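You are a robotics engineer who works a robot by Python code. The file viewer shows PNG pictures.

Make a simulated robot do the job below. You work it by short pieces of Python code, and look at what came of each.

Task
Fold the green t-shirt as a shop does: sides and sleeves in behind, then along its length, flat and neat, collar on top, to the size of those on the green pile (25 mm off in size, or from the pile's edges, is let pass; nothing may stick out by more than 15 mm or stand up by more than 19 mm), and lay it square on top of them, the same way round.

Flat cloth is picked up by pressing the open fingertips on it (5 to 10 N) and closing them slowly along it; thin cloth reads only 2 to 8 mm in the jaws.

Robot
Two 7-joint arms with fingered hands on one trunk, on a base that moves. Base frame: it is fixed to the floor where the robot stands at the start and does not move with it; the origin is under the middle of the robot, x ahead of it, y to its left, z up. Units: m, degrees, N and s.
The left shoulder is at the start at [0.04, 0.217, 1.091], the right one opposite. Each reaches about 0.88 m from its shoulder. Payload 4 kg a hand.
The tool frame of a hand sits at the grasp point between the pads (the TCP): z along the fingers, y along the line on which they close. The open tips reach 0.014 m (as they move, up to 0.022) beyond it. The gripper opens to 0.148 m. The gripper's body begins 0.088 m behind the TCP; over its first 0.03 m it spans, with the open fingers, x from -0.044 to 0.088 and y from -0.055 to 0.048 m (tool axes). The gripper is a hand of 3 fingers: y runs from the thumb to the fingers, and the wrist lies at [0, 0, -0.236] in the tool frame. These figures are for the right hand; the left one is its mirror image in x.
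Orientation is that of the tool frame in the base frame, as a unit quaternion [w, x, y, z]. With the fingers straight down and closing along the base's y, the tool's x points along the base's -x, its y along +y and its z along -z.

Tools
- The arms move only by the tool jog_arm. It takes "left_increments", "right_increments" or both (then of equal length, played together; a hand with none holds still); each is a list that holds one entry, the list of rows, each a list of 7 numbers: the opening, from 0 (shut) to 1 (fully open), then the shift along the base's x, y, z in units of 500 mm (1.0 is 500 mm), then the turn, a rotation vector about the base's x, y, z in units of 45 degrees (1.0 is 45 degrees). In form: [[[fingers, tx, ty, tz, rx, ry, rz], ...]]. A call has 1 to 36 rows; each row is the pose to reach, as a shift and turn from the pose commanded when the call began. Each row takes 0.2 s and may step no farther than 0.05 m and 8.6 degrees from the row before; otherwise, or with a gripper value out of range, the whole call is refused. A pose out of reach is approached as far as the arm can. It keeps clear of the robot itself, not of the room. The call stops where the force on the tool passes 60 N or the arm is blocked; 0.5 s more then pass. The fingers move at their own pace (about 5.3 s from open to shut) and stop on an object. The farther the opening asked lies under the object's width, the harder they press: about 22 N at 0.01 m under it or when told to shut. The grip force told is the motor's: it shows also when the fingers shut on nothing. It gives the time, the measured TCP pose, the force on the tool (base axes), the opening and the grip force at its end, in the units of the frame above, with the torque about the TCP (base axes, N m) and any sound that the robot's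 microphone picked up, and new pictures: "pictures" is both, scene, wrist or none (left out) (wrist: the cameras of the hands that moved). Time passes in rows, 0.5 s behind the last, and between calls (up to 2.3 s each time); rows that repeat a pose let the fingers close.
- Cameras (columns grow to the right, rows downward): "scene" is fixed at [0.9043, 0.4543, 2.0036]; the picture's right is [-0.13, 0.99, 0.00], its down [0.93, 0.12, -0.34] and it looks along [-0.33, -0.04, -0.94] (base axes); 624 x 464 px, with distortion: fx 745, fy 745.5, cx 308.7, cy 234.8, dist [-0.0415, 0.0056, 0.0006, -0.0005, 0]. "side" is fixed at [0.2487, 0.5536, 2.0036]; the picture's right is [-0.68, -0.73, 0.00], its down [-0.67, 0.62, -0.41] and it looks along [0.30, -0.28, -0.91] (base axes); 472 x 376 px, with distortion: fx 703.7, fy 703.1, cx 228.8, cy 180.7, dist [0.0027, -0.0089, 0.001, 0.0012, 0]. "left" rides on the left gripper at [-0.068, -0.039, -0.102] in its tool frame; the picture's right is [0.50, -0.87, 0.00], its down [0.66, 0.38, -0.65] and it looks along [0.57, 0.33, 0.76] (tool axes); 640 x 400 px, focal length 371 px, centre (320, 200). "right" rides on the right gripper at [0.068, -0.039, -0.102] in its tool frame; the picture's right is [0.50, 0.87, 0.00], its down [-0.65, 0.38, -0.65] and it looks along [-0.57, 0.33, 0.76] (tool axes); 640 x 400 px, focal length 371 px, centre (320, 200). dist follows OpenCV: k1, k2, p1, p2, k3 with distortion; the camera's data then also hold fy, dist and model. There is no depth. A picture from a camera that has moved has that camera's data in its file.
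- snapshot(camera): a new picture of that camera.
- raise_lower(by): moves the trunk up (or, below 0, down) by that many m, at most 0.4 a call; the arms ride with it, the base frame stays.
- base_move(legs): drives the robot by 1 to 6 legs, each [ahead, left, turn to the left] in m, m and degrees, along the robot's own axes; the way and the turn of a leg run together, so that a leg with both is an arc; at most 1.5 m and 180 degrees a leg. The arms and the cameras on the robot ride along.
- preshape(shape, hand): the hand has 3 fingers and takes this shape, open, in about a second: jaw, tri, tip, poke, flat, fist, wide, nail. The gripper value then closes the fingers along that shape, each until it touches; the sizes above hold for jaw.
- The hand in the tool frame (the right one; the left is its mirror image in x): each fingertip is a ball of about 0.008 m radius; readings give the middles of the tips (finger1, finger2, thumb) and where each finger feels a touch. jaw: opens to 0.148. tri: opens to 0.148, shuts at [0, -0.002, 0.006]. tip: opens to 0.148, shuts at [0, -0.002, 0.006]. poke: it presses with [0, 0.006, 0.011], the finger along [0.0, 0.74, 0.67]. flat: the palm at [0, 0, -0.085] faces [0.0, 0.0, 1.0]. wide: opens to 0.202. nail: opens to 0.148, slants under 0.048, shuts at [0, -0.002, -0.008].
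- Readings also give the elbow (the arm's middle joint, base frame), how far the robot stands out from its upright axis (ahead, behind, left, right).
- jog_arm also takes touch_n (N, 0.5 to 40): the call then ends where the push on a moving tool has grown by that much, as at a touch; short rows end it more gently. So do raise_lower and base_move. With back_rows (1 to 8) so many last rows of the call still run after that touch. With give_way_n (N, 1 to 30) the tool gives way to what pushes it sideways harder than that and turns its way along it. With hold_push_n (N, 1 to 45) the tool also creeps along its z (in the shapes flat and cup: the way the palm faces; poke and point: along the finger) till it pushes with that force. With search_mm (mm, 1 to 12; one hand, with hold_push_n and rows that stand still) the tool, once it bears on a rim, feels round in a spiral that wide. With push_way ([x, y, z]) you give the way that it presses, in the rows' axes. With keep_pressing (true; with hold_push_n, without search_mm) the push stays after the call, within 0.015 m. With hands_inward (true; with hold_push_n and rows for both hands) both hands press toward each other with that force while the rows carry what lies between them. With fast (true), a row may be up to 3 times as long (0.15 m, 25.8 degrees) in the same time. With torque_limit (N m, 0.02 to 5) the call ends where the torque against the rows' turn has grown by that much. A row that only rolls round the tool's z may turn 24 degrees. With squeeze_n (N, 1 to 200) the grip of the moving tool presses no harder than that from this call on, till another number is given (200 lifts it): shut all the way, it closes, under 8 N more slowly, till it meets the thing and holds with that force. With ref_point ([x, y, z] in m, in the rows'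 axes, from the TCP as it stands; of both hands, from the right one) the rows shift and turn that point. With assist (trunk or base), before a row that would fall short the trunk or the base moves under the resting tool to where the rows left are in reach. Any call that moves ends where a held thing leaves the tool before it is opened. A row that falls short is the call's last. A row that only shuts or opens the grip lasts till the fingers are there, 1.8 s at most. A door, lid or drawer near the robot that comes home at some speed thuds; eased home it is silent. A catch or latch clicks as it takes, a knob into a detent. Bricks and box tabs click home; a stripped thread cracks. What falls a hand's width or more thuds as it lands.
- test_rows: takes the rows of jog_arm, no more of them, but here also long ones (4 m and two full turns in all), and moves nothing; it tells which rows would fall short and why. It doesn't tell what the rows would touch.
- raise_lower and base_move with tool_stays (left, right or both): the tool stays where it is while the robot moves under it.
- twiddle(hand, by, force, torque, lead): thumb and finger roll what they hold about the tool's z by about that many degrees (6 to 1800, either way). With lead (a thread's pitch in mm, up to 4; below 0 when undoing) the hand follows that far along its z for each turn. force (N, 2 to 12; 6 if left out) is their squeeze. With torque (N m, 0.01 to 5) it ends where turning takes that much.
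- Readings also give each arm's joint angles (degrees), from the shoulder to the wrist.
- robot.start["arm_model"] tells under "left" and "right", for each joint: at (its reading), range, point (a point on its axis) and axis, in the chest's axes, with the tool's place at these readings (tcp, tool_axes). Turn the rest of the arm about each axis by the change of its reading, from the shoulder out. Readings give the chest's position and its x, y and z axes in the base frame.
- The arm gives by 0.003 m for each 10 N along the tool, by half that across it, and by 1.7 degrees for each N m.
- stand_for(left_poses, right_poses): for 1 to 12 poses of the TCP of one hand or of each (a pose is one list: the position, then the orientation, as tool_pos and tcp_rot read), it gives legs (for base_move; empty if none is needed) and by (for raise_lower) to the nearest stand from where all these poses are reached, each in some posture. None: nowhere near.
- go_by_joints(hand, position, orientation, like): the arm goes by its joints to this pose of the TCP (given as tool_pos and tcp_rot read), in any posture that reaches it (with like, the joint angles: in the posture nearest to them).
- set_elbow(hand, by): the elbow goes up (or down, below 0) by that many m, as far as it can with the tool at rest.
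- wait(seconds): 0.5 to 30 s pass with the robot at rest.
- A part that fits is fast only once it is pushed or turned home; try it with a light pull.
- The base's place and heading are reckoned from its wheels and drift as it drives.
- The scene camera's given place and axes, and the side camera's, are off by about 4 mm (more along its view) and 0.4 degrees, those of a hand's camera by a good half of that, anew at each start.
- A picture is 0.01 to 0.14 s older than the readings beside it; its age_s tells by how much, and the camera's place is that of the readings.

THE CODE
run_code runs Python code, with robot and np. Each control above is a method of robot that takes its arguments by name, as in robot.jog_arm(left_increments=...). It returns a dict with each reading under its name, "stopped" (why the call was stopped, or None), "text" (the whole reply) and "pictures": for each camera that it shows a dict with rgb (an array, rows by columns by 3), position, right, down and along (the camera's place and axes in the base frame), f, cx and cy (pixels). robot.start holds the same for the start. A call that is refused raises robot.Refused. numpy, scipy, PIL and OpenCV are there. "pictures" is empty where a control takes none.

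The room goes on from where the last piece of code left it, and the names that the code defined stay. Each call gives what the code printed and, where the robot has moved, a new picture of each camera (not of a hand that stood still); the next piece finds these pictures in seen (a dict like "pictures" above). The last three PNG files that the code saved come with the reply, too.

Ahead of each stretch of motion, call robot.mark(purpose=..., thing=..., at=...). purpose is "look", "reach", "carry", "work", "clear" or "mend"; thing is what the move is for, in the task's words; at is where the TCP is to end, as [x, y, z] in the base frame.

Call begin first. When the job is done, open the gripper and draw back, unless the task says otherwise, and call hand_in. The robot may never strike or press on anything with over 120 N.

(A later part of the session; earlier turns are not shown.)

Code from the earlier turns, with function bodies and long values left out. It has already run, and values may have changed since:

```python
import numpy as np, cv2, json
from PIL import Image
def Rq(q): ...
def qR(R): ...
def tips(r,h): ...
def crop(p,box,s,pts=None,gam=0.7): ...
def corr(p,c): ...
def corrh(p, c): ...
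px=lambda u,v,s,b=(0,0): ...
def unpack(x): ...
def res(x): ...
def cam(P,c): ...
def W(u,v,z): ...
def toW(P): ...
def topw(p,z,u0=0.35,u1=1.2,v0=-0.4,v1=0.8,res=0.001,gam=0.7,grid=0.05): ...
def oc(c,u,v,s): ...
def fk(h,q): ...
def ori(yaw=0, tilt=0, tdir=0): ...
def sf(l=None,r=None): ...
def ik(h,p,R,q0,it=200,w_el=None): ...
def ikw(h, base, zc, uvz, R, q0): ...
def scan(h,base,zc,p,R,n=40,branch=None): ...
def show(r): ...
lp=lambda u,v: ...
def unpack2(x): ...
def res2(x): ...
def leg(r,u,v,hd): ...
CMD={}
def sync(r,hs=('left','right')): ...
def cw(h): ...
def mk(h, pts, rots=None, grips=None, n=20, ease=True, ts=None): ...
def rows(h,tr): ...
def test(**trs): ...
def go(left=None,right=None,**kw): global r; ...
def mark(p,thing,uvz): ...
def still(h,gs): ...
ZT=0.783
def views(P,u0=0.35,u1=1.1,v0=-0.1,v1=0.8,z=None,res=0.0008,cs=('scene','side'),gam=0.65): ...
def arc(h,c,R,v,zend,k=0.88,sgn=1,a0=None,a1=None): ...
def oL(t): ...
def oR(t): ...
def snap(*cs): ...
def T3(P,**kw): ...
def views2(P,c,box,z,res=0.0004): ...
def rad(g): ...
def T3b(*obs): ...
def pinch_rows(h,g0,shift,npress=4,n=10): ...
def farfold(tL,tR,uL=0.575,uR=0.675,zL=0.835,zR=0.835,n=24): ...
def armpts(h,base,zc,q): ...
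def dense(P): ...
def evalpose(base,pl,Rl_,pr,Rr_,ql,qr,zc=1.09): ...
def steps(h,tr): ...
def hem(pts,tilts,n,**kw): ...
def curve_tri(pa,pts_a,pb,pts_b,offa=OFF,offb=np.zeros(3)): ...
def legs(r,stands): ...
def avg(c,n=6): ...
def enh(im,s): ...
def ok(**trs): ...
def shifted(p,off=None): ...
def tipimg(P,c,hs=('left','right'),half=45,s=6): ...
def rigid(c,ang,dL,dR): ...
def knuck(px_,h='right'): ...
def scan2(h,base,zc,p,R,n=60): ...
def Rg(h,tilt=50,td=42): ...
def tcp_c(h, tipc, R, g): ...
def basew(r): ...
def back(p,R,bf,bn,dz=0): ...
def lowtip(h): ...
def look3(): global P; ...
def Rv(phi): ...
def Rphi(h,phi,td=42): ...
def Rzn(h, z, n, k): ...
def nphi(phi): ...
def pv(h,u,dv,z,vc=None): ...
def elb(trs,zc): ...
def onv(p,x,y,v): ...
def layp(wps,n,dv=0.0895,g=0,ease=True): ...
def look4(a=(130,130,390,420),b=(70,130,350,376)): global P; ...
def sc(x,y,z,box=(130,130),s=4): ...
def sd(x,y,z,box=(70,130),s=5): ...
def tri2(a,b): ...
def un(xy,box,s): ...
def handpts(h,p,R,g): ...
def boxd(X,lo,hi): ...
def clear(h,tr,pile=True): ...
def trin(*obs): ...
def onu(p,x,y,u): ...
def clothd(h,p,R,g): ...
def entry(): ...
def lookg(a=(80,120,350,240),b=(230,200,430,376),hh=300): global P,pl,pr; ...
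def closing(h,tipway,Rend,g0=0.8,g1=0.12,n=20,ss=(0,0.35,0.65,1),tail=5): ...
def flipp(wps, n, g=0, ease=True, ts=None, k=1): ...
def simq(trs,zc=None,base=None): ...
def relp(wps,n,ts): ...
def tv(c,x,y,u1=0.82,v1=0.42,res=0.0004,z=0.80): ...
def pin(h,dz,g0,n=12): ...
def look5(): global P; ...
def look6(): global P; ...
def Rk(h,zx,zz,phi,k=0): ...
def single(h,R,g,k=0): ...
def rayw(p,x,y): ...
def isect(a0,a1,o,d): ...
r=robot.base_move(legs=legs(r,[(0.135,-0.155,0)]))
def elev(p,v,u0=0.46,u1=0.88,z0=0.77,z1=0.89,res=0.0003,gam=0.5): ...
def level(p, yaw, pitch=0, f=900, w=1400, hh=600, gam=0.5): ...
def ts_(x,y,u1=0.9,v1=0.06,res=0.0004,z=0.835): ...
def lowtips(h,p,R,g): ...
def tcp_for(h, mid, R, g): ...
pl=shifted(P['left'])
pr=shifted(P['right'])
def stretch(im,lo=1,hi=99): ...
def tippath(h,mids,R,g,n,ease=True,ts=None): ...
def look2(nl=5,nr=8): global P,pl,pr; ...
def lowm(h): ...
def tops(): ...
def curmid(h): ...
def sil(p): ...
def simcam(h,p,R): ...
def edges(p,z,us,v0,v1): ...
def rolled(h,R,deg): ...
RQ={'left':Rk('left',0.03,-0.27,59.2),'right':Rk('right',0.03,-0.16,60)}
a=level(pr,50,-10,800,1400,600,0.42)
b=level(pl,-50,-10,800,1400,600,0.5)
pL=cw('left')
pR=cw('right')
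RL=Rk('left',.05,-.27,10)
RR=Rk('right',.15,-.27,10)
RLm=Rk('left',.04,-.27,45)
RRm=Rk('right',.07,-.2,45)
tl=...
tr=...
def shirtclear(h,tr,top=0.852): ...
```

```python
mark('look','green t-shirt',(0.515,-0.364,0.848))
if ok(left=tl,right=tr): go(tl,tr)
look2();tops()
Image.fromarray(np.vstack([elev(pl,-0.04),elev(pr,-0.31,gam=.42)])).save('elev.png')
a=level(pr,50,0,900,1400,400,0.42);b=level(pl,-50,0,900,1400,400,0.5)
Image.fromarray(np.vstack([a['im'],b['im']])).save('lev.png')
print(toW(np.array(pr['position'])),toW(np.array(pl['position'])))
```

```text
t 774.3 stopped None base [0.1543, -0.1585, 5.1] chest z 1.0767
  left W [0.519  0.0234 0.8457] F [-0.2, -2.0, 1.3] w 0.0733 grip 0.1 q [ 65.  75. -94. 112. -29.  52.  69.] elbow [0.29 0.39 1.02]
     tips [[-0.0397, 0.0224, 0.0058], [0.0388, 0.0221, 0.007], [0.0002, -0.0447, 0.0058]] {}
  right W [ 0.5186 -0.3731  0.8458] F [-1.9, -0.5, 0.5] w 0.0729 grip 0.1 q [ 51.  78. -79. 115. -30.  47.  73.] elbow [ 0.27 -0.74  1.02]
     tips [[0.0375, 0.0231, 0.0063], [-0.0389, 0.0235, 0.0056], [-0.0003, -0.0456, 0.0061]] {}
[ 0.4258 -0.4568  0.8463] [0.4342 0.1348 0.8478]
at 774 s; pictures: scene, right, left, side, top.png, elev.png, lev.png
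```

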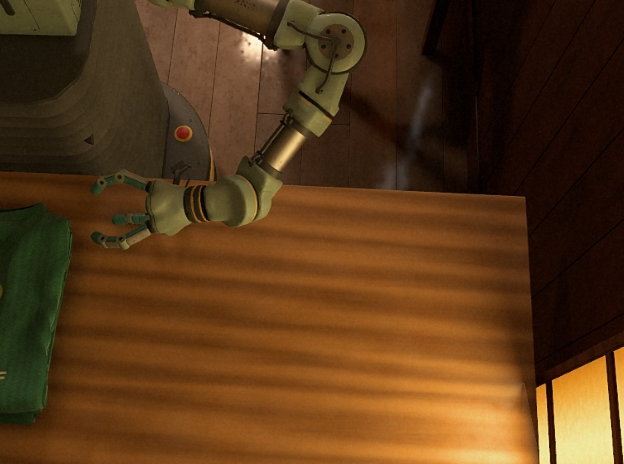

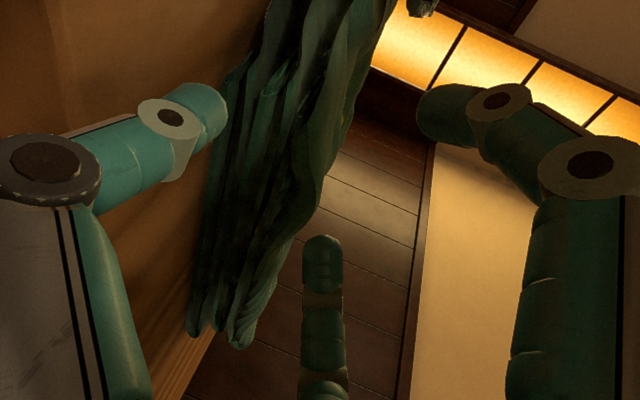

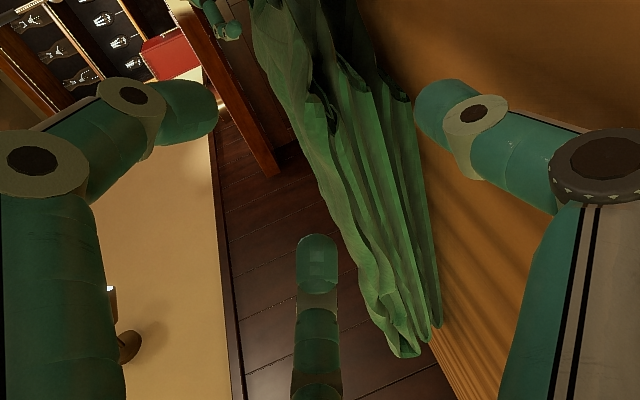

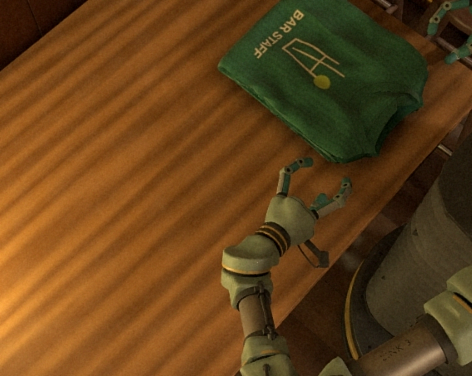

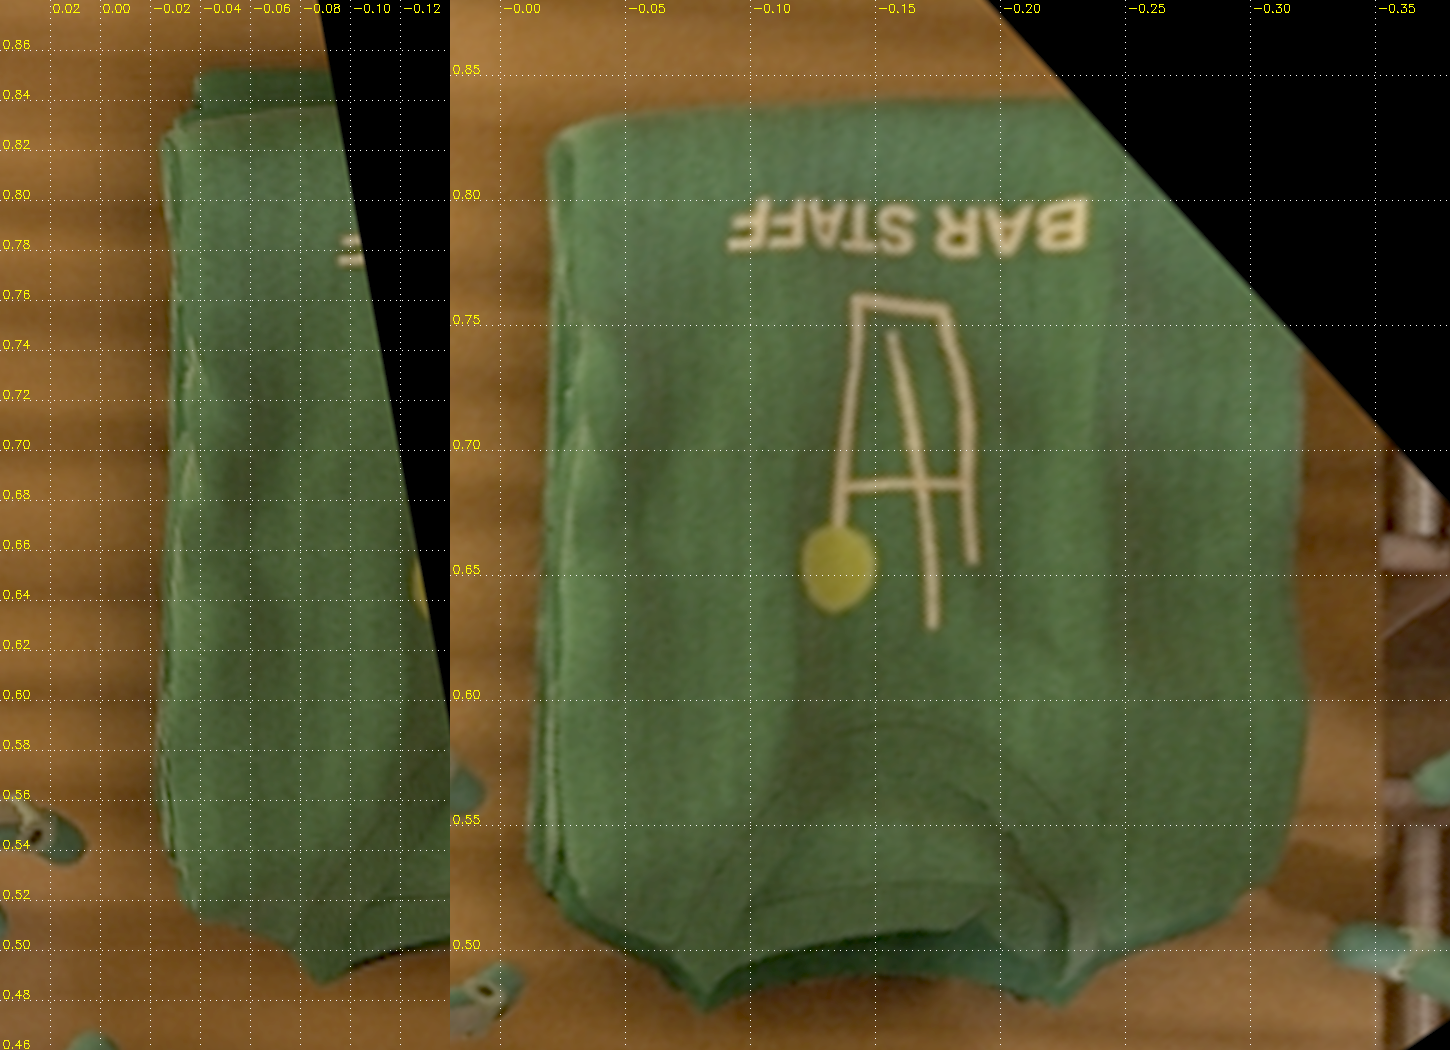

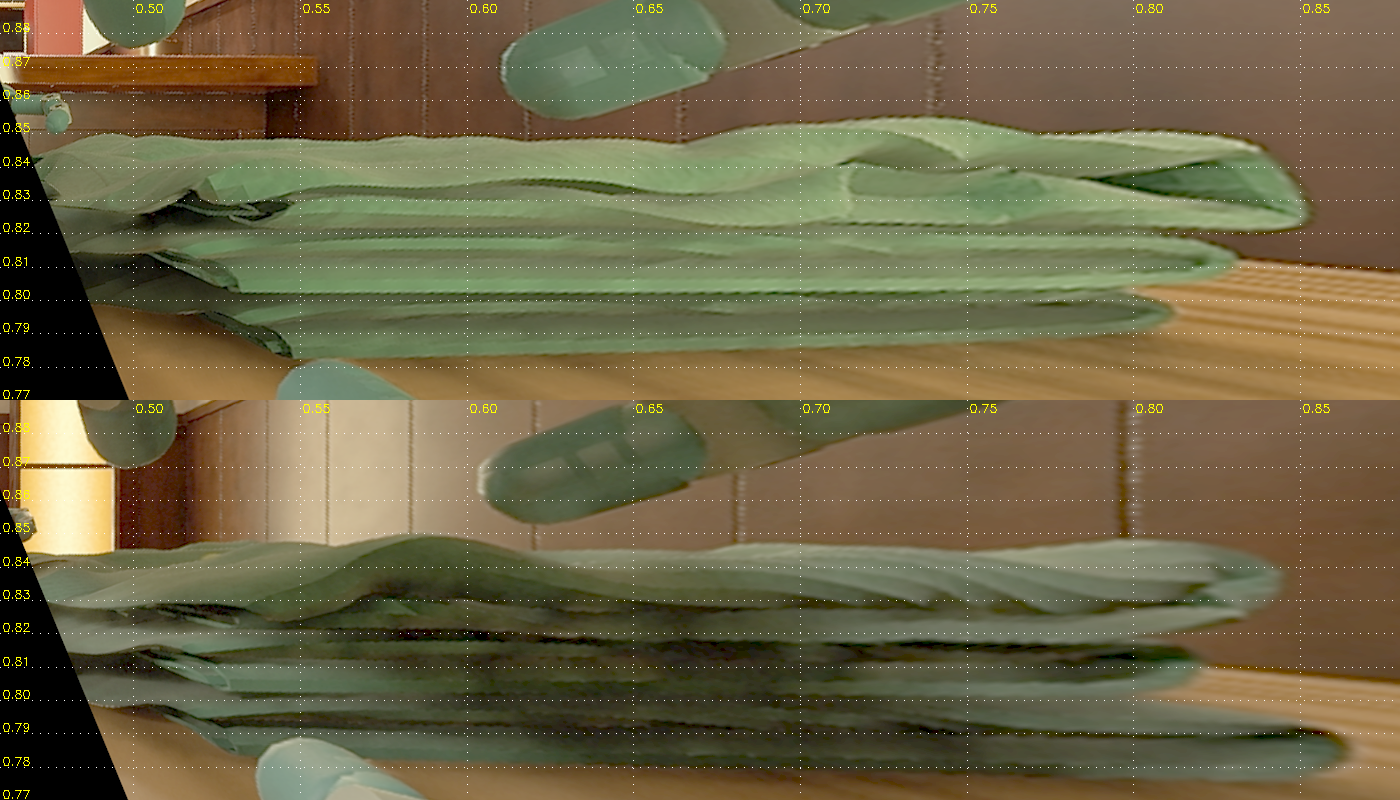

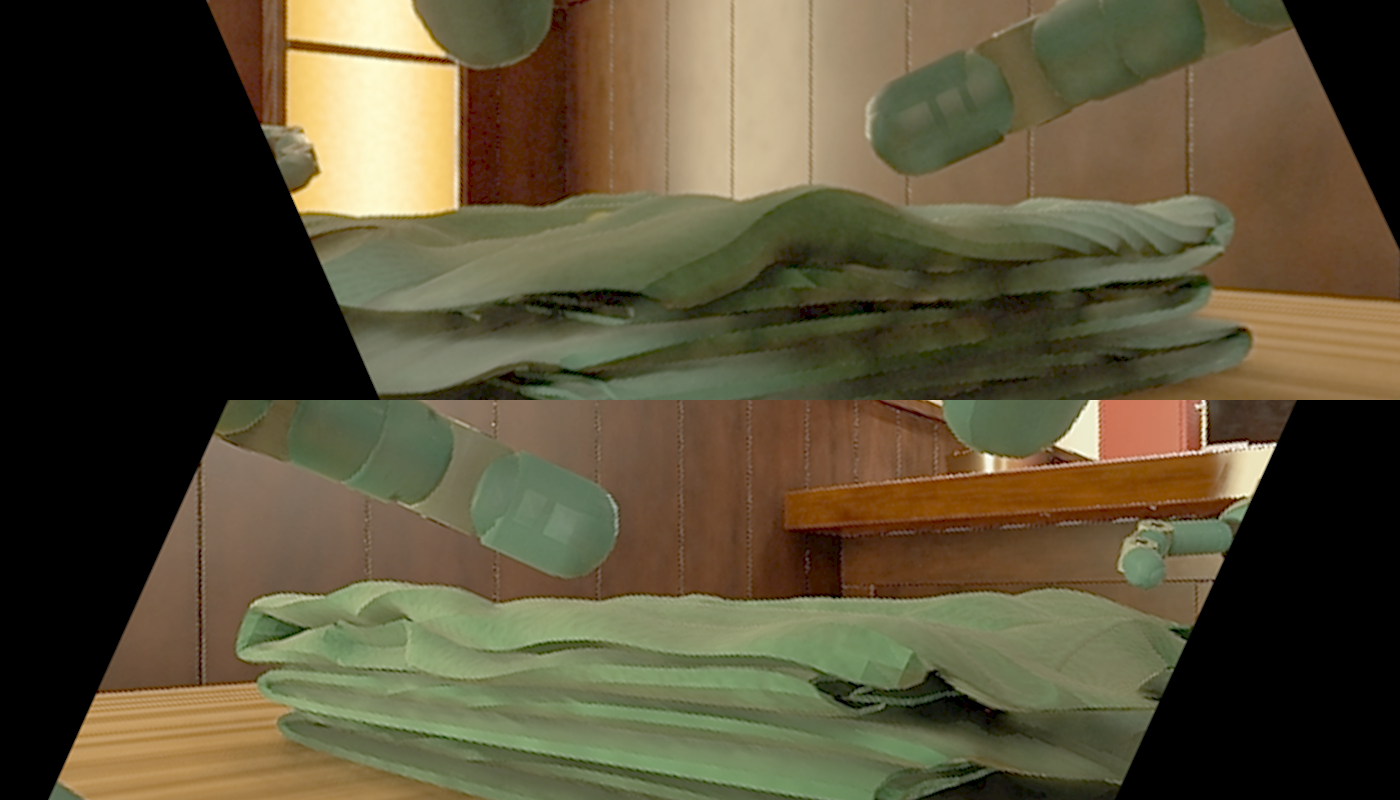

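```python
RQ['left']=Rk('left',.03,-.27,59.2);RQ['right']=Rk('right',.03,-.16,60)
aL=tcp_for('left',(0.753,-0.056,0.866),RQ['left'],0.24);aR=tcp_for('right',(0.559,-0.266,0.866),RQ['right'],0.3)
print(aL,aR)
tl=mk('left',[(0.58,0.022,0.885),(0.715,-0.035,0.889),aL],[RLm,RQ['left'],RQ['left']],[0.4,0.26,0.24],n=16,ts=[0,.4,.8,1])
tr=mk('right',[(0.535,-0.358,0.89),(0.56,-0.295,0.892),aR],[RRm,RQ['right'],RQ['right']],[0.4,0.32,0.3],n=16,ts=[0,.4,.8,1])
print(ok(left=tl,right=tr));simq({'left':tl,'right':tr});print(clear('left',tl),clear('right',tr))
print(shirtclear('left',tl));print(shirtclear('right',tr))
for h,t in(('left',tl),('right',tr)):
    X,rr,k=handpts(h,*t[-1])
    for kk in range(3):
        m=k==kk;Y=X[m];print(h,kk,np.round(Y[[2,4,5,8]],3).tolist(),rr[m][[2,4,5,8]])
```

```text
[ 0.7529 -0.0536  0.88  ] [ 0.5589 -0.2695  0.8819]
True
left min [  67.   35. -100.   57.  -30.   53.   72.] max [ 82.  74. -94. 111. -27.  76. 120.] end [  80.   35. -100.   57.  -28.   76.  117.] err 0.0001 elbow v [0.242 0.398]
right min [ 52.  63. -86. 109. -31.  44.  76.] max [ 65.  78. -79. 115. -27.  56. 128.] end [ 64.  63. -86. 110. -27.  44. 128.] err 0.0002 elbow v [-0.73  -0.689]
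(0.0165, 0, 'thumb') (0.017, 0, 'thumb')
[0.042, 0.044, 0.045, 0.046, 0.046, 0.042, 0.038, 0.03, 0.02, 0.011, 0.011, 0.013, 0.012, 0.009, 0.007, 0.005]
[0.026, 0.03, 0.031, 0.029, 0.027, 0.024, 0.023, 0.017, 0.01, 0.011, 0.012, 0.013, 0.011, 0.008, 0.005, 0.003]
left 0 [[0.713, -0.005, 0.87], [0.719, -0.022, 0.869], [0.726, -0.039, 0.868], [0.731, -0.057, 0.866]] [0.011 0.011 0.011 0.009]
left 1 [[0.752, -0.022, 0.934], [0.752, -0.036, 0.924], [0.753, -0.05, 0.913], [0.753, -0.066, 0.903]] [0.011 0.011 0.011 0.009]
left 2 [[0.79, -0.003, 0.871], [0.784, -0.02, 0.869], [0.779, -0.037, 0.868], [0.775, -0.055, 0.866]] [0.011 0.011 0.011 0.009]
right 0 [[0.518, -0.316, 0.866], [0.523, -0.3, 0.867], [0.529, -0.283, 0.867], [0.533, -0.265, 0.866]] [0.011 0.011 0.011 0.009]
right 1 [[0.597, -0.319, 0.866], [0.593, -0.302, 0.866], [0.588, -0.285, 0.867], [0.585, -0.267, 0.866]] [0.011 0.011 0.011 0.009]
right 2 [[0.558, -0.307, 0.934], [0.558, -0.291, 0.926], [0.559, -0.276, 0.918], [0.559, -0.259, 0.911]] [0.011 0.011 0.011 0.009]
at 774 s; pictures: scene, side
```

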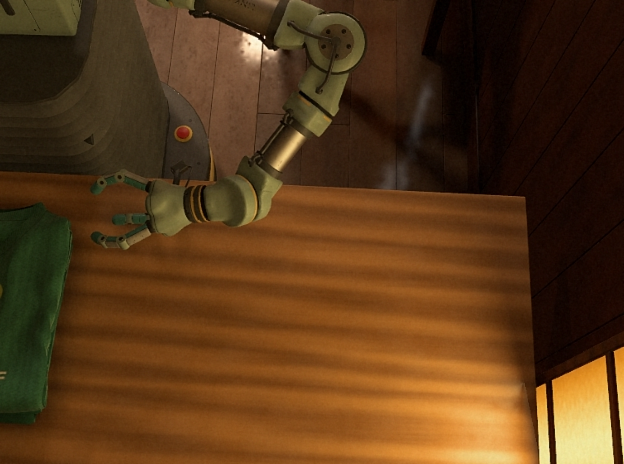

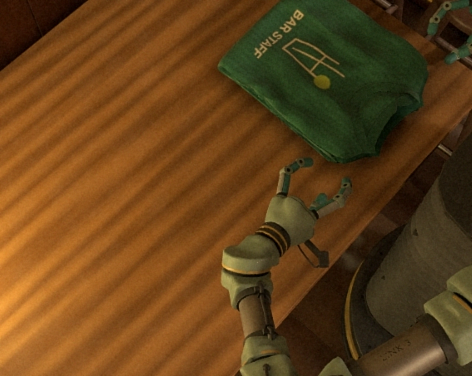

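```python
aL=tcp_for('left',(0.748,-0.056,0.866),RQ['left'],0.24)
tl=mk('left',[(0.58,0.022,0.885),(0.712,-0.035,0.889),aL],[RLm,RQ['left'],RQ['left']],[0.4,0.26,0.24],n=16,ts=[0,.4,.8,1])
mark('work','green t-shirt',tcp_for('right',(0.553,-0.263,0.836),RQ['right'],0.3))
if ok(left=tl,right=tr):
    go(tl,tr)
    t2l=tippath('left',[(0.750,-0.056,0.852),(0.756,-0.056,0.840),(0.757,-0.056,0.831)],RQ['left'],0.24,9,ease=False)
    t2r=tippath('right',[(0.558,-0.265,0.853),(0.553,-0.263,0.842),(0.552,-0.263,0.833)],RQ['right'],0.3,9,ease=False)
    if ok(left=t2l,right=t2r):
        go(t2l,t2r,touch_n=13)
        print(lowm('left'),lowm('right'))
look2();tops()
a=level(pr,50,-15,800,1400,600,0.42);b=level(pl,-50,-20,700,1400,600,0.5)
Image.fromarray(np.vstack([a['im'],b['im']])).save('lev.png')
```

```text
t 778.1 stopped None base [0.1543, -0.1585, 5.1] chest z 1.0768
  left W [ 0.7522 -0.0625  0.8778] F [-1.0, -1.8, 1.0] w 0.0363 grip 0.0 q [  81.   38. -100.   61.  -27.   73.  118.] elbow [0.49 0.24 1.02]
     tips [[-0.0219, 0.0135, 0.0067], [0.0225, 0.013, 0.0062], [0.0001, -0.026, 0.0065]] {}
  right W [ 0.5624 -0.2789  0.8792] F [-2.0, -1.4, 0.3] w 0.0445 grip 0.1 q [ 62.  63. -85. 111. -27.  44. 128.] elbow [ 0.36 -0.7   0.99]
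     tips [[0.0258, 0.0152, 0.006], [-0.027, 0.0152, 0.0058], [-0.0008, -0.0308, 0.006]] {}
t 781.0 stopped stopped in row 9 (right hand): the force on the tool changed by as much as was asked; the commanded pose now lies on the row's line, as far along as the tool got base [0.1543, -0.1585, 5.1] chest z 1.0768
  left W [ 0.7603 -0.0631  0.8511] F [-2.8, -2.0, 7.1] w 0.0347 grip 0.1 q [  78.   34. -100.   53.  -28.   77.  113.] elbow [0.49 0.22 1.  ]
     tips [[-0.0219, 0.0135, 0.0067], [0.0201, 0.0131, 0.0063], [0.0001, -0.026, 0.0065]] {}
  right W [ 0.5576 -0.2762  0.8535] F [1.1, -1.1, 10.3] w 0.0433 grip 0.0 q [ 59.  62. -85. 110. -27.  43. 123.] elbow [ 0.36 -0.7   0.98]
     tips [[0.0258, 0.0152, 0.006], [-0.025, 0.0158, 0.0059], [-0.0008, -0.0308, 0.006]] {}
[[0.7333, -0.0572, 0.8369], [0.7772, -0.0564, 0.8389]] [[0.5274, -0.2626, 0.836], [0.5798, -0.2637, 0.8397]]
at 781 s; pictures: scene, right, left, side, top.png, lev.png
```

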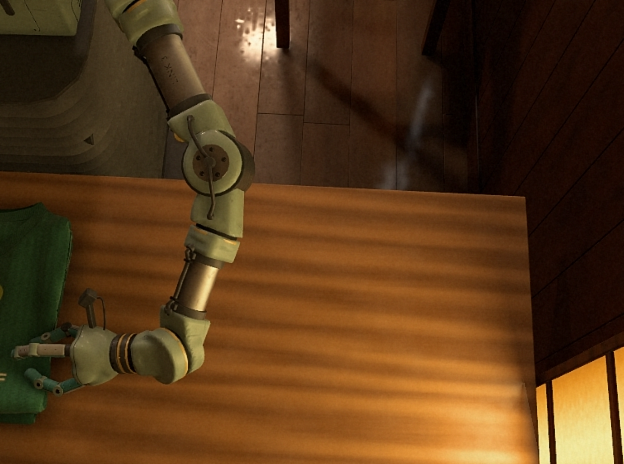

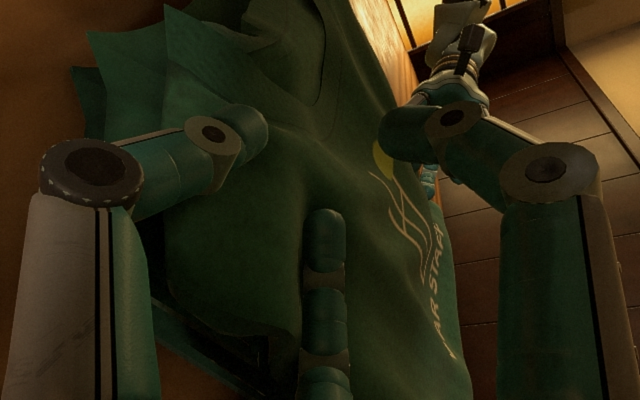

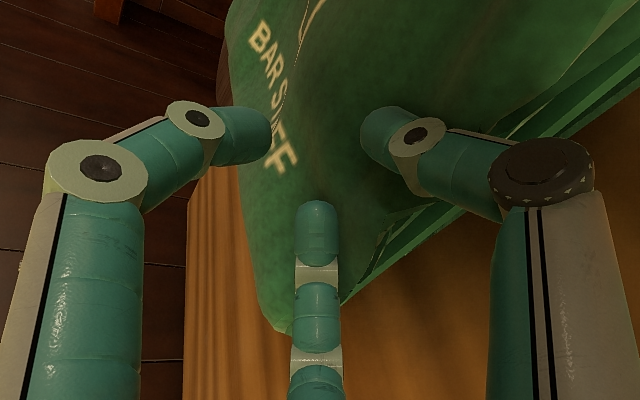

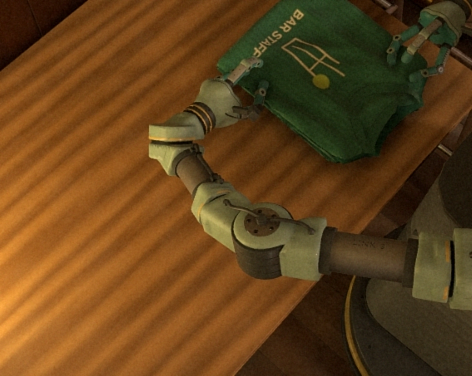

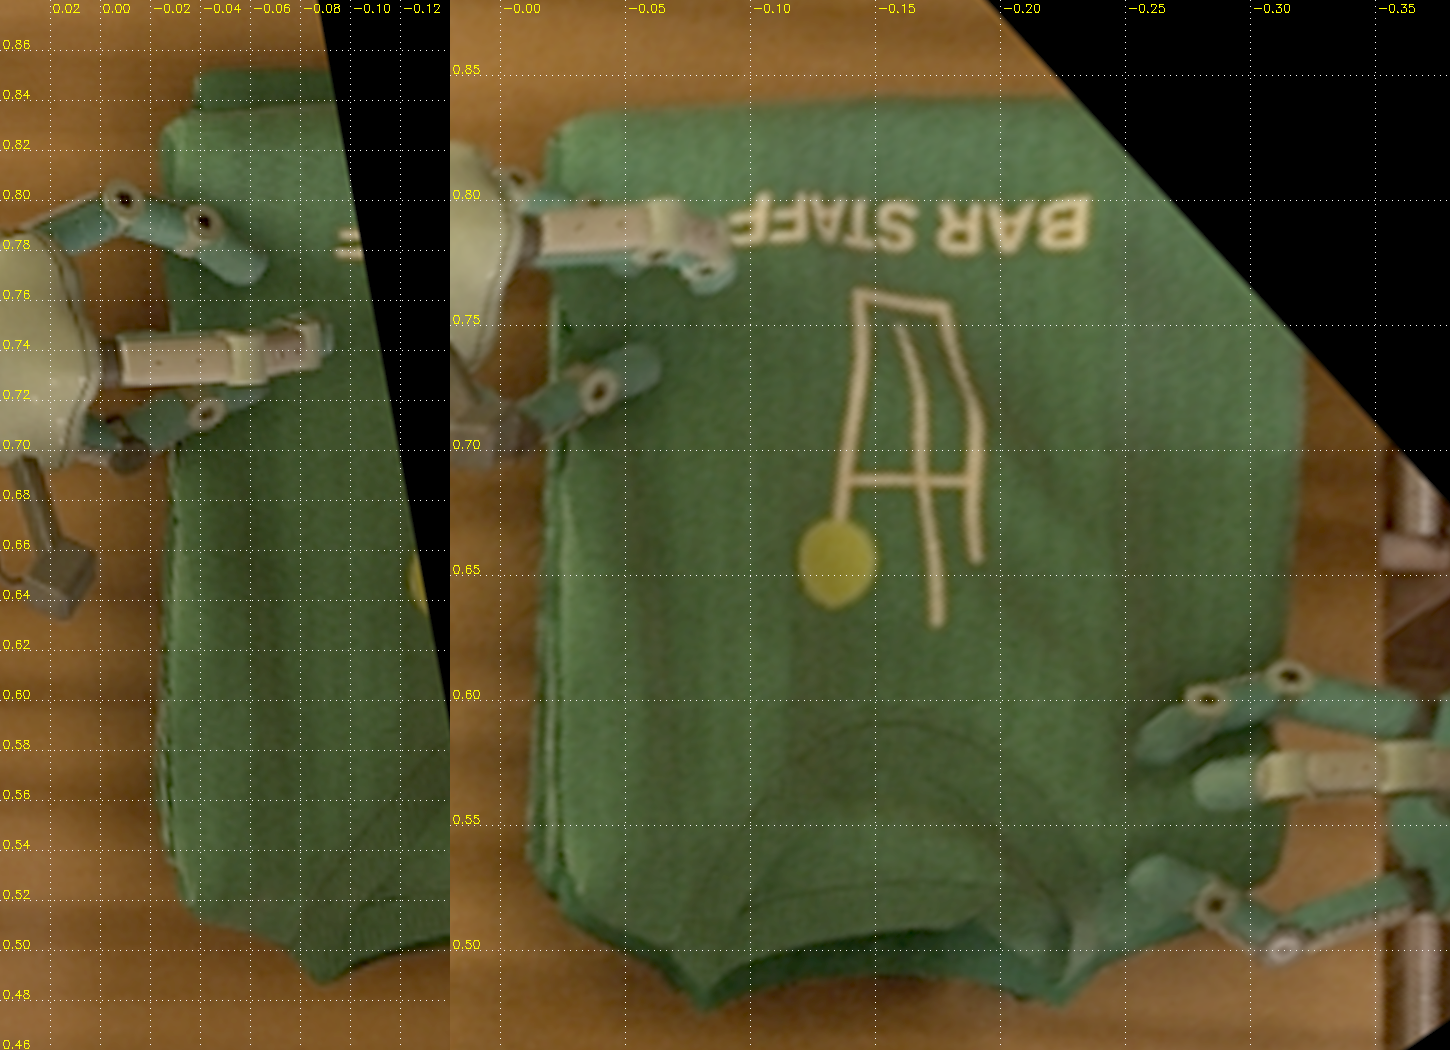

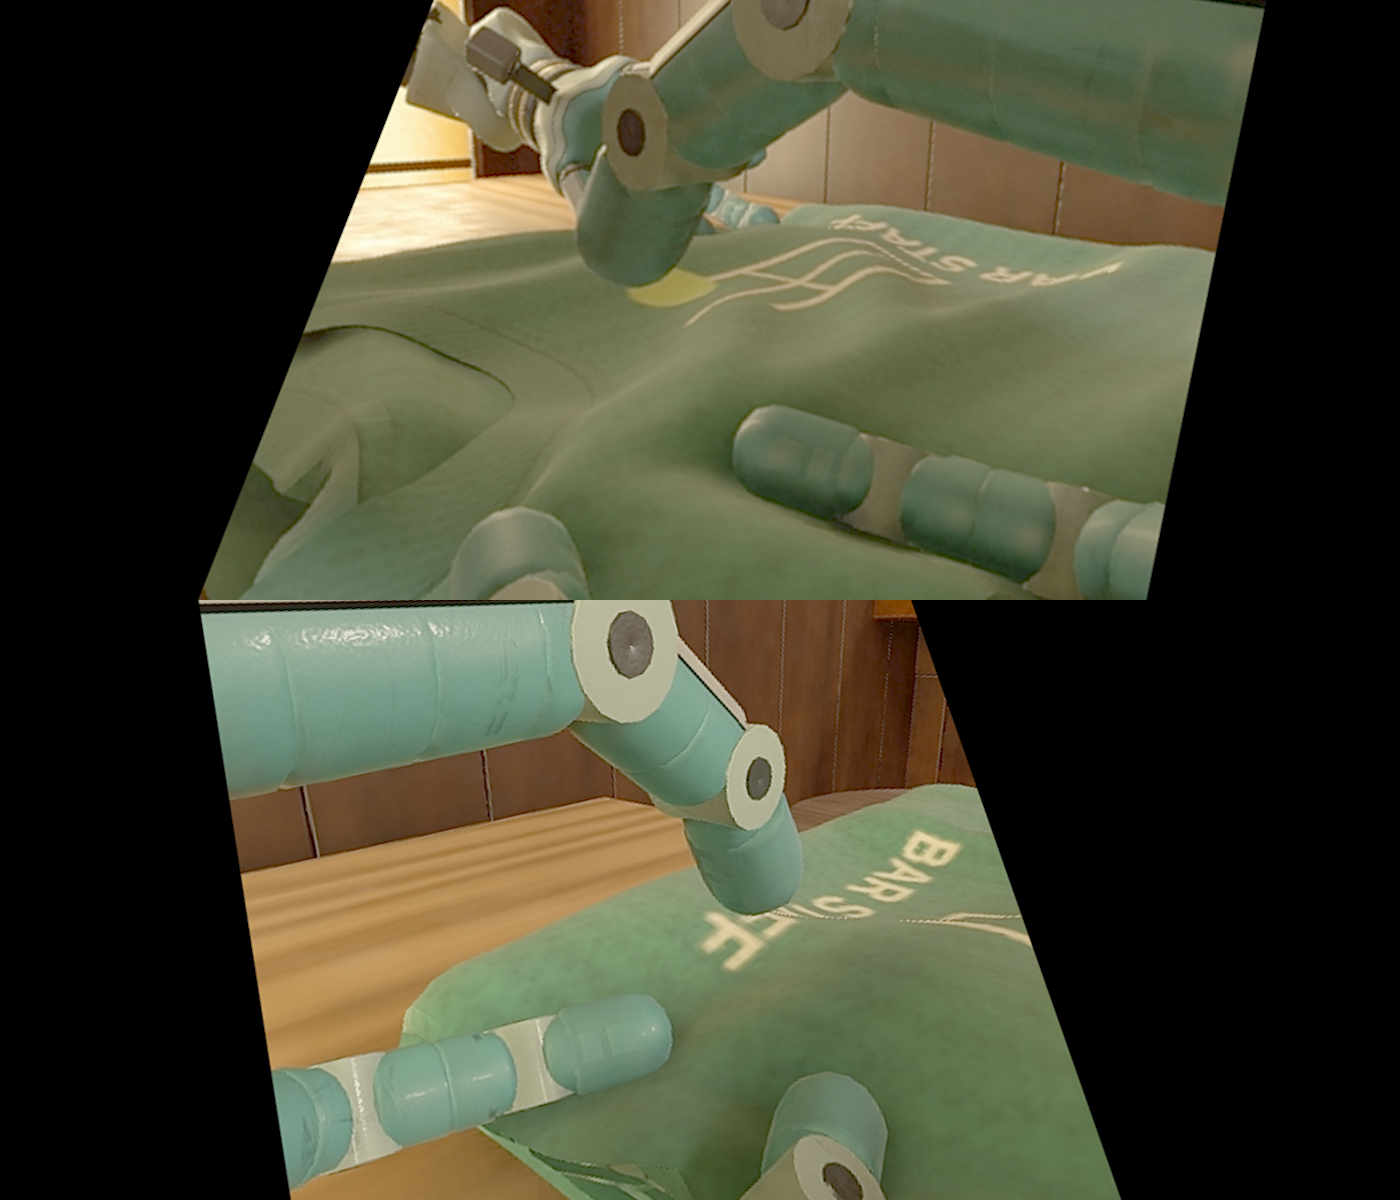

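```python
sync(r);CMD['left'][2]=0.24;CMD['right'][2]=0.3
def tolow(n=16):
    pL=cw('left');pR=cw('right');gl=CMD['left'][2];gr=CMD['right'][2]
    tl=mk('left',[pL+[0,0,0.014],pL+[-0.01,0.02,0.036],(0.515+0.4*(pL[0]-0.515),0.022,0.887),(0.515,0.032,0.848)],[None,None,RLm,RL],[gl,gl+.02,0.4,0.5],n=n,ts=[0,.15,.33,.62,1])
    tr=mk('right',[pR+[0,0,0.014],pR+[-0.005,-0.02,0.038],(0.515+0.45*(pR[0]-0.515),-0.358,0.892),(0.515,-0.364,0.848)],[None,None,RRm,RR],[gr,gr+.02,0.4,0.5],n=n,ts=[0,.15,.33,.62,1])
    return tl,tr
def heights():
    look2();tops()
    Image.fromarray(np.vstack([elev(pl,-0.04),elev(pr,-0.31,gam=.42)])).save('elev.png')
    a=level(pr,50,0,900,1400,400,0.42);b=level(pl,-50,0,900,1400,400,0.5)
    Image.fromarray(np.vstack([a['im'],b['im']])).save('lev.png')
tl,tr=tolow()
simq({'left':tl,'right':tr});print(clear('left',tl),clear('right',tr))
sl,sr=shirtclear('left',tl),shirtclear('right',tr);print(sl,sr)
mark('look','green t-shirt',(0.515,-0.364,0.848))
if ok(left=tl,right=tr) and min(sl[4:]+sr[4:])>0.002:
    go(tl,tr);heights()
```

```text
left min [  65.   33. -101.   51.  -30.   53.   69.] max [ 81.  75. -94. 111. -28.  79. 116.] end [ 65.  75. -94. 111. -30.  53.  69.] err 0.0002 elbow v [0.229 0.399]
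right min [ 50.  61. -85. 109. -31.  43.  74.] max [ 63.  78. -78. 115. -27.  56. 127.] end [ 50.  78. -78. 115. -30.  47.  74.] err 0.0001 elbow v [-0.73  -0.685]
(0.0117, 15, 'thumb') (0.0117, 15, 'thumb')
[-0.011, -0.011, -0.011, -0.005, 0.006, 0.011, 0.01, 0.022, 0.036, 0.042, 0.046, 0.047, 0.046, 0.044, 0.042, 0.04] [-0.011, -0.011, -0.011, -0.007, 0.005, 0.011, 0.009, 0.009, 0.021, 0.025, 0.027, 0.029, 0.031, 0.031, 0.027, 0.022]
steps left (np.float64(0.0503), np.float64(7.12))
at 781 s; pictures: scene, side
```

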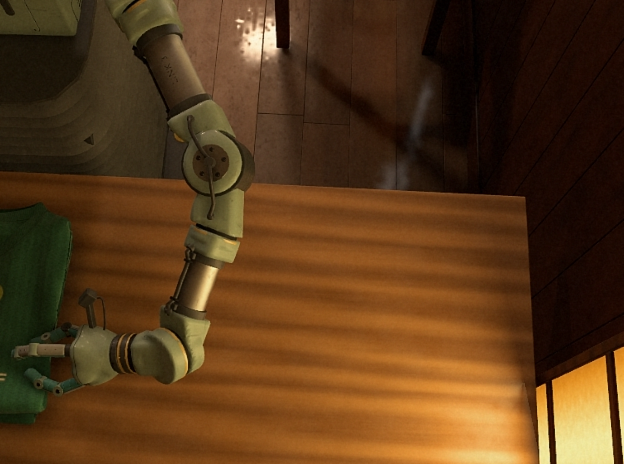

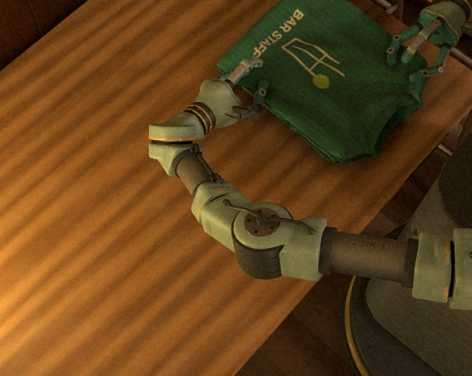

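```python
tl,tr=tolow(18)
sl,sr=shirtclear('left',tl),shirtclear('right',tr);print(sl,sr)
if ok(left=tl,right=tr) and min(sl[5:]+sr[5:])>0.002:
    go(tl,tr);heights()
```

```text
[-0.011, -0.011, -0.011, -0.009, -0.0, 0.009, 0.011, 0.01, 0.022, 0.035, 0.041, 0.045, 0.047, 0.047, 0.045, 0.044, 0.042, 0.04] [-0.011, -0.011, -0.011, -0.011, -0.002, 0.009, 0.011, 0.009, 0.009, 0.02, 0.025, 0.026, 0.028, 0.03, 0.032, 0.03, 0.026, 0.022]
t 785.4 stopped None base [0.1543, -0.1585, 5.1] chest z 1.0768
  left W [0.5196 0.023  0.8455] F [-0.2, -2.0, 1.7] w 0.0725 grip 0.0 q [ 63.  75. -92. 112. -30.  52.  69.] elbow [0.29 0.39 1.02]
     tips [[-0.0375, 0.0221, 0.0054], [0.0383, 0.0223, 0.0061], [-0.0005, -0.0439, 0.0071]] {}
  right W [ 0.5173 -0.373   0.8451] F [-2.0, -0.8, 1.2] w 0.0729 grip 0.0 q [ 49.  78. -77. 115. -31.  47.  75.] elbow [ 0.27 -0.74  1.01]
     tips [[0.0389, 0.0221, 0.0065], [-0.0378, 0.0225, 0.0063], [-0.0005, -0.0458, 0.0067]] {}
at 785 s; pictures: scene, right, left, side, top.png, elev.png, lev.png
```

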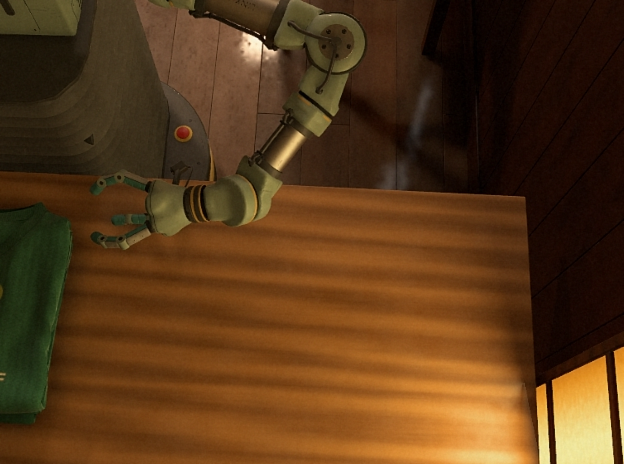

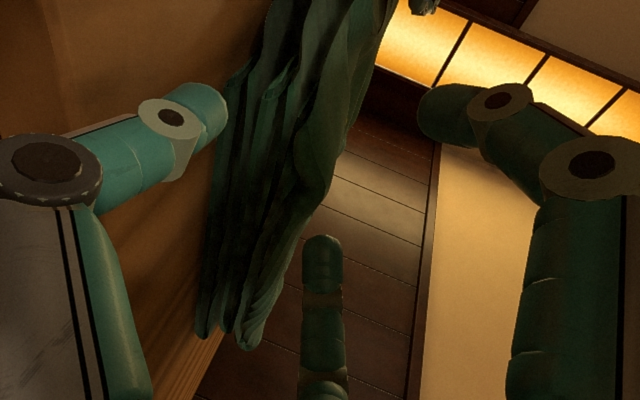

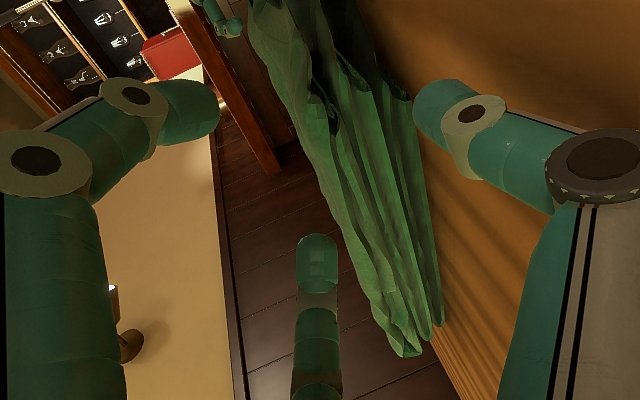

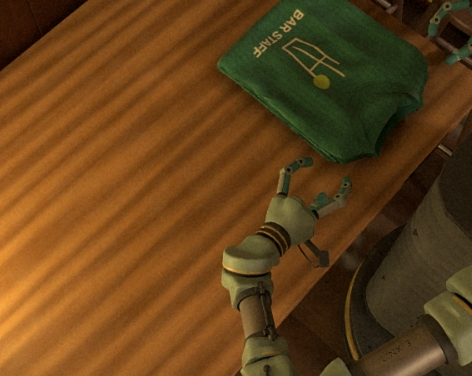

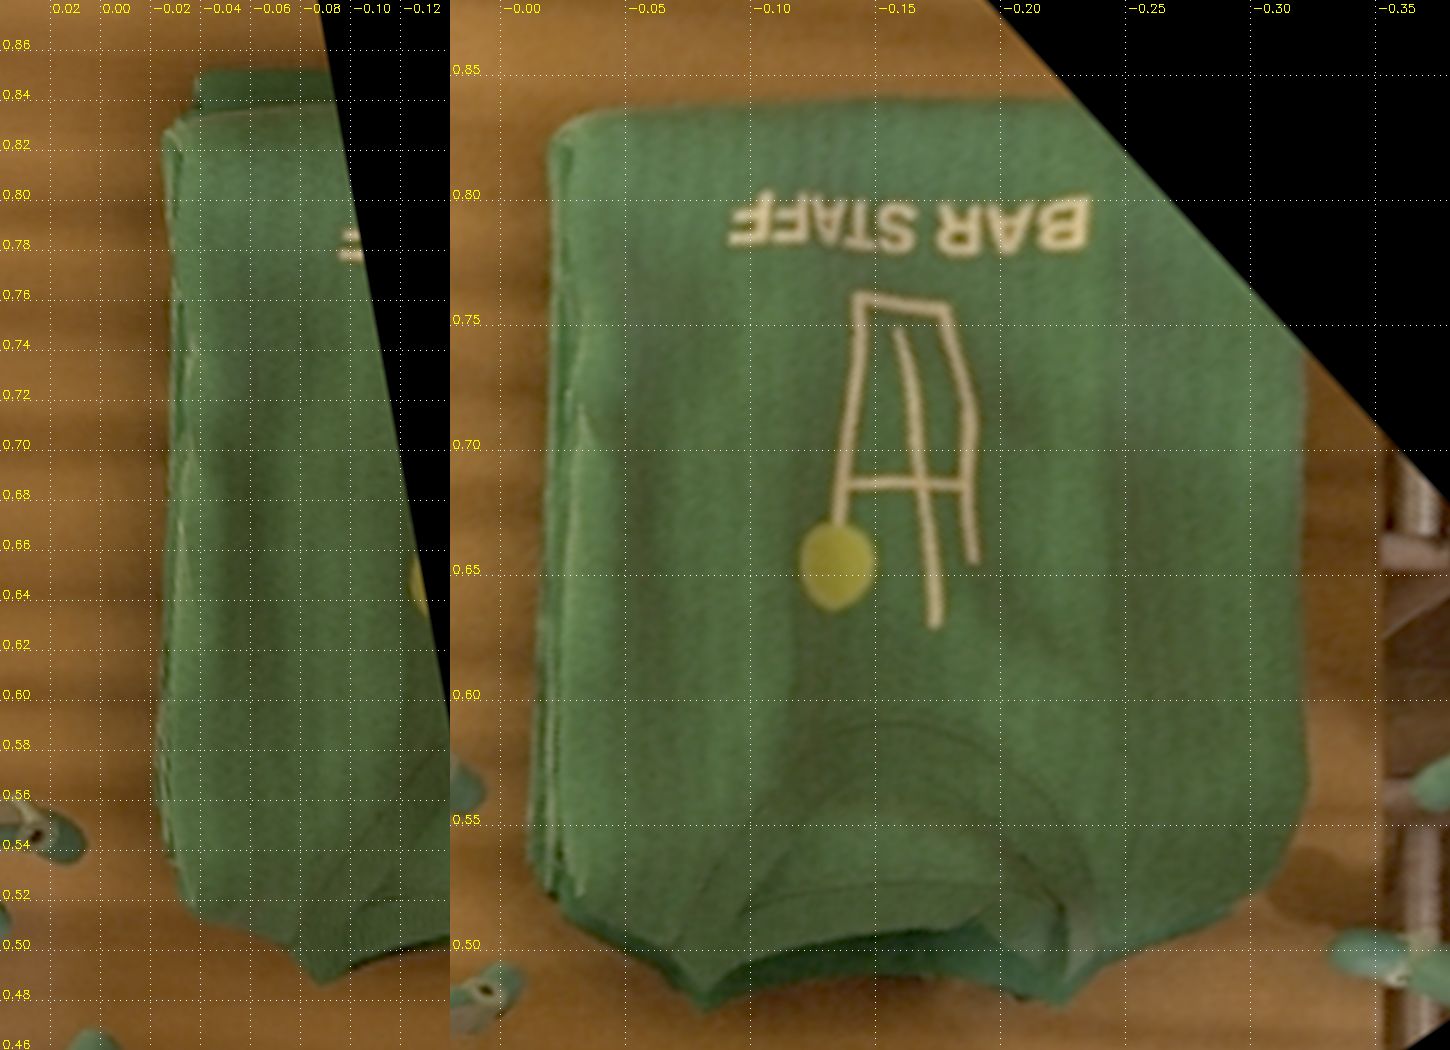

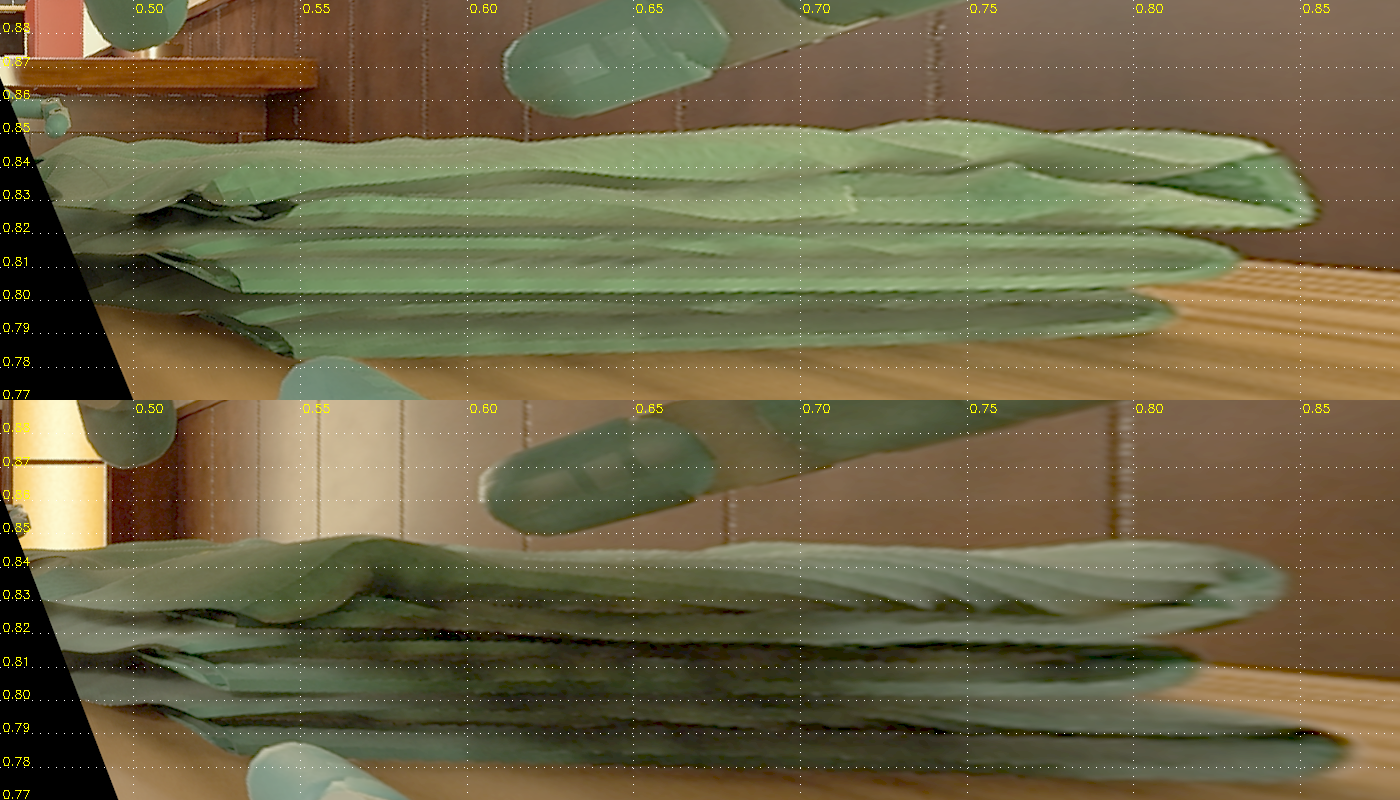

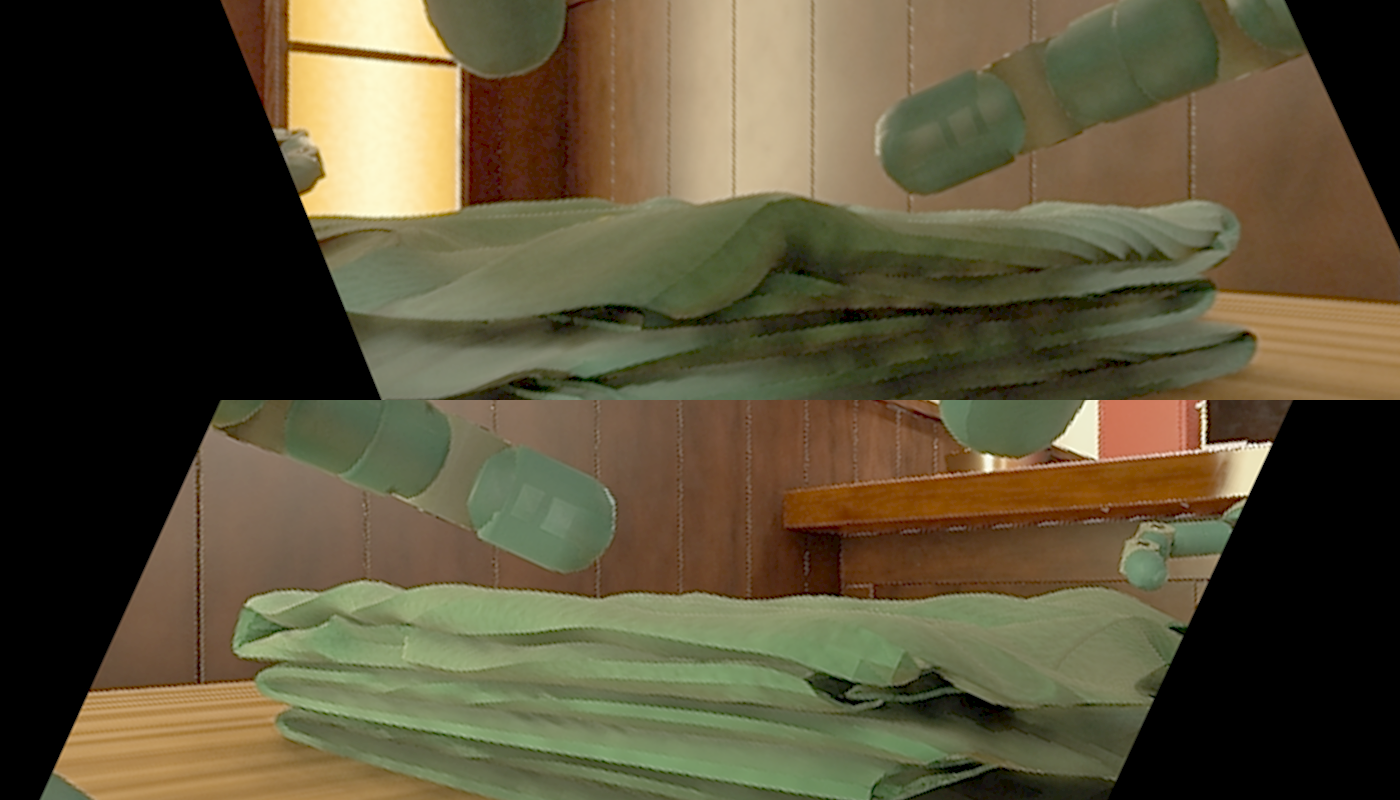

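```python
aL=tcp_for('left',(0.719,-0.060,0.866),RQ['left'],0.24)
tl=mk('left',[(0.57,0.022,0.885),(0.69,-0.038,0.889),aL],[RLm,RQ['left'],RQ['left']],[0.4,0.26,0.24],n=16,ts=[0,.4,.8,1])
RTr=Rk('right',0.1,-0.75,40);RTl=Rk('left',0.1,-0.75,40)
tr=mk('right',[(0.53,-0.355,0.905),(0.585,-0.270,0.965)],[Rk('right',.13,-.42,22),RTr],[0.7,1.0],n=16,ts=[0,.42,1])
print(ok(left=tl,right=tr));simq({'left':tl,'right':tr});print(clear('left',tl),clear('right',tr))
print(shirtclear('left',tl));print(shirtclear('right',tr))
```

```text
True
left min [ 65.  41. -98.  70. -31.  53.  73.] max [ 80.  75. -92. 111. -28.  66. 123.] end [ 79.  41. -98.  70. -28.  66. 122.] err 0.0002 elbow v [0.274 0.399]
right min [ 50.  59. -90. 115. -73.  46.  77.] max [ 94.  79. -77. 121. -32.  56. 172.] end [ 94.  59. -90. 117. -71.  54. 172.] err 0.0002 elbow v [-0.732 -0.677]
(0.0165, 0, 'thumb') (0.0152, 0, 'thumb')
[0.042, 0.044, 0.045, 0.046, 0.046, 0.042, 0.038, 0.03, 0.019, 0.01, 0.011, 0.013, 0.012, 0.009, 0.007, 0.005]
[0.025, 0.031, 0.035, 0.036, 0.035, 0.035, 0.034, 0.032, 0.029, 0.028, 0.029, 0.033, 0.04, 0.046, 0.05, 0.053]
at 785 s; pictures: scene, side
```

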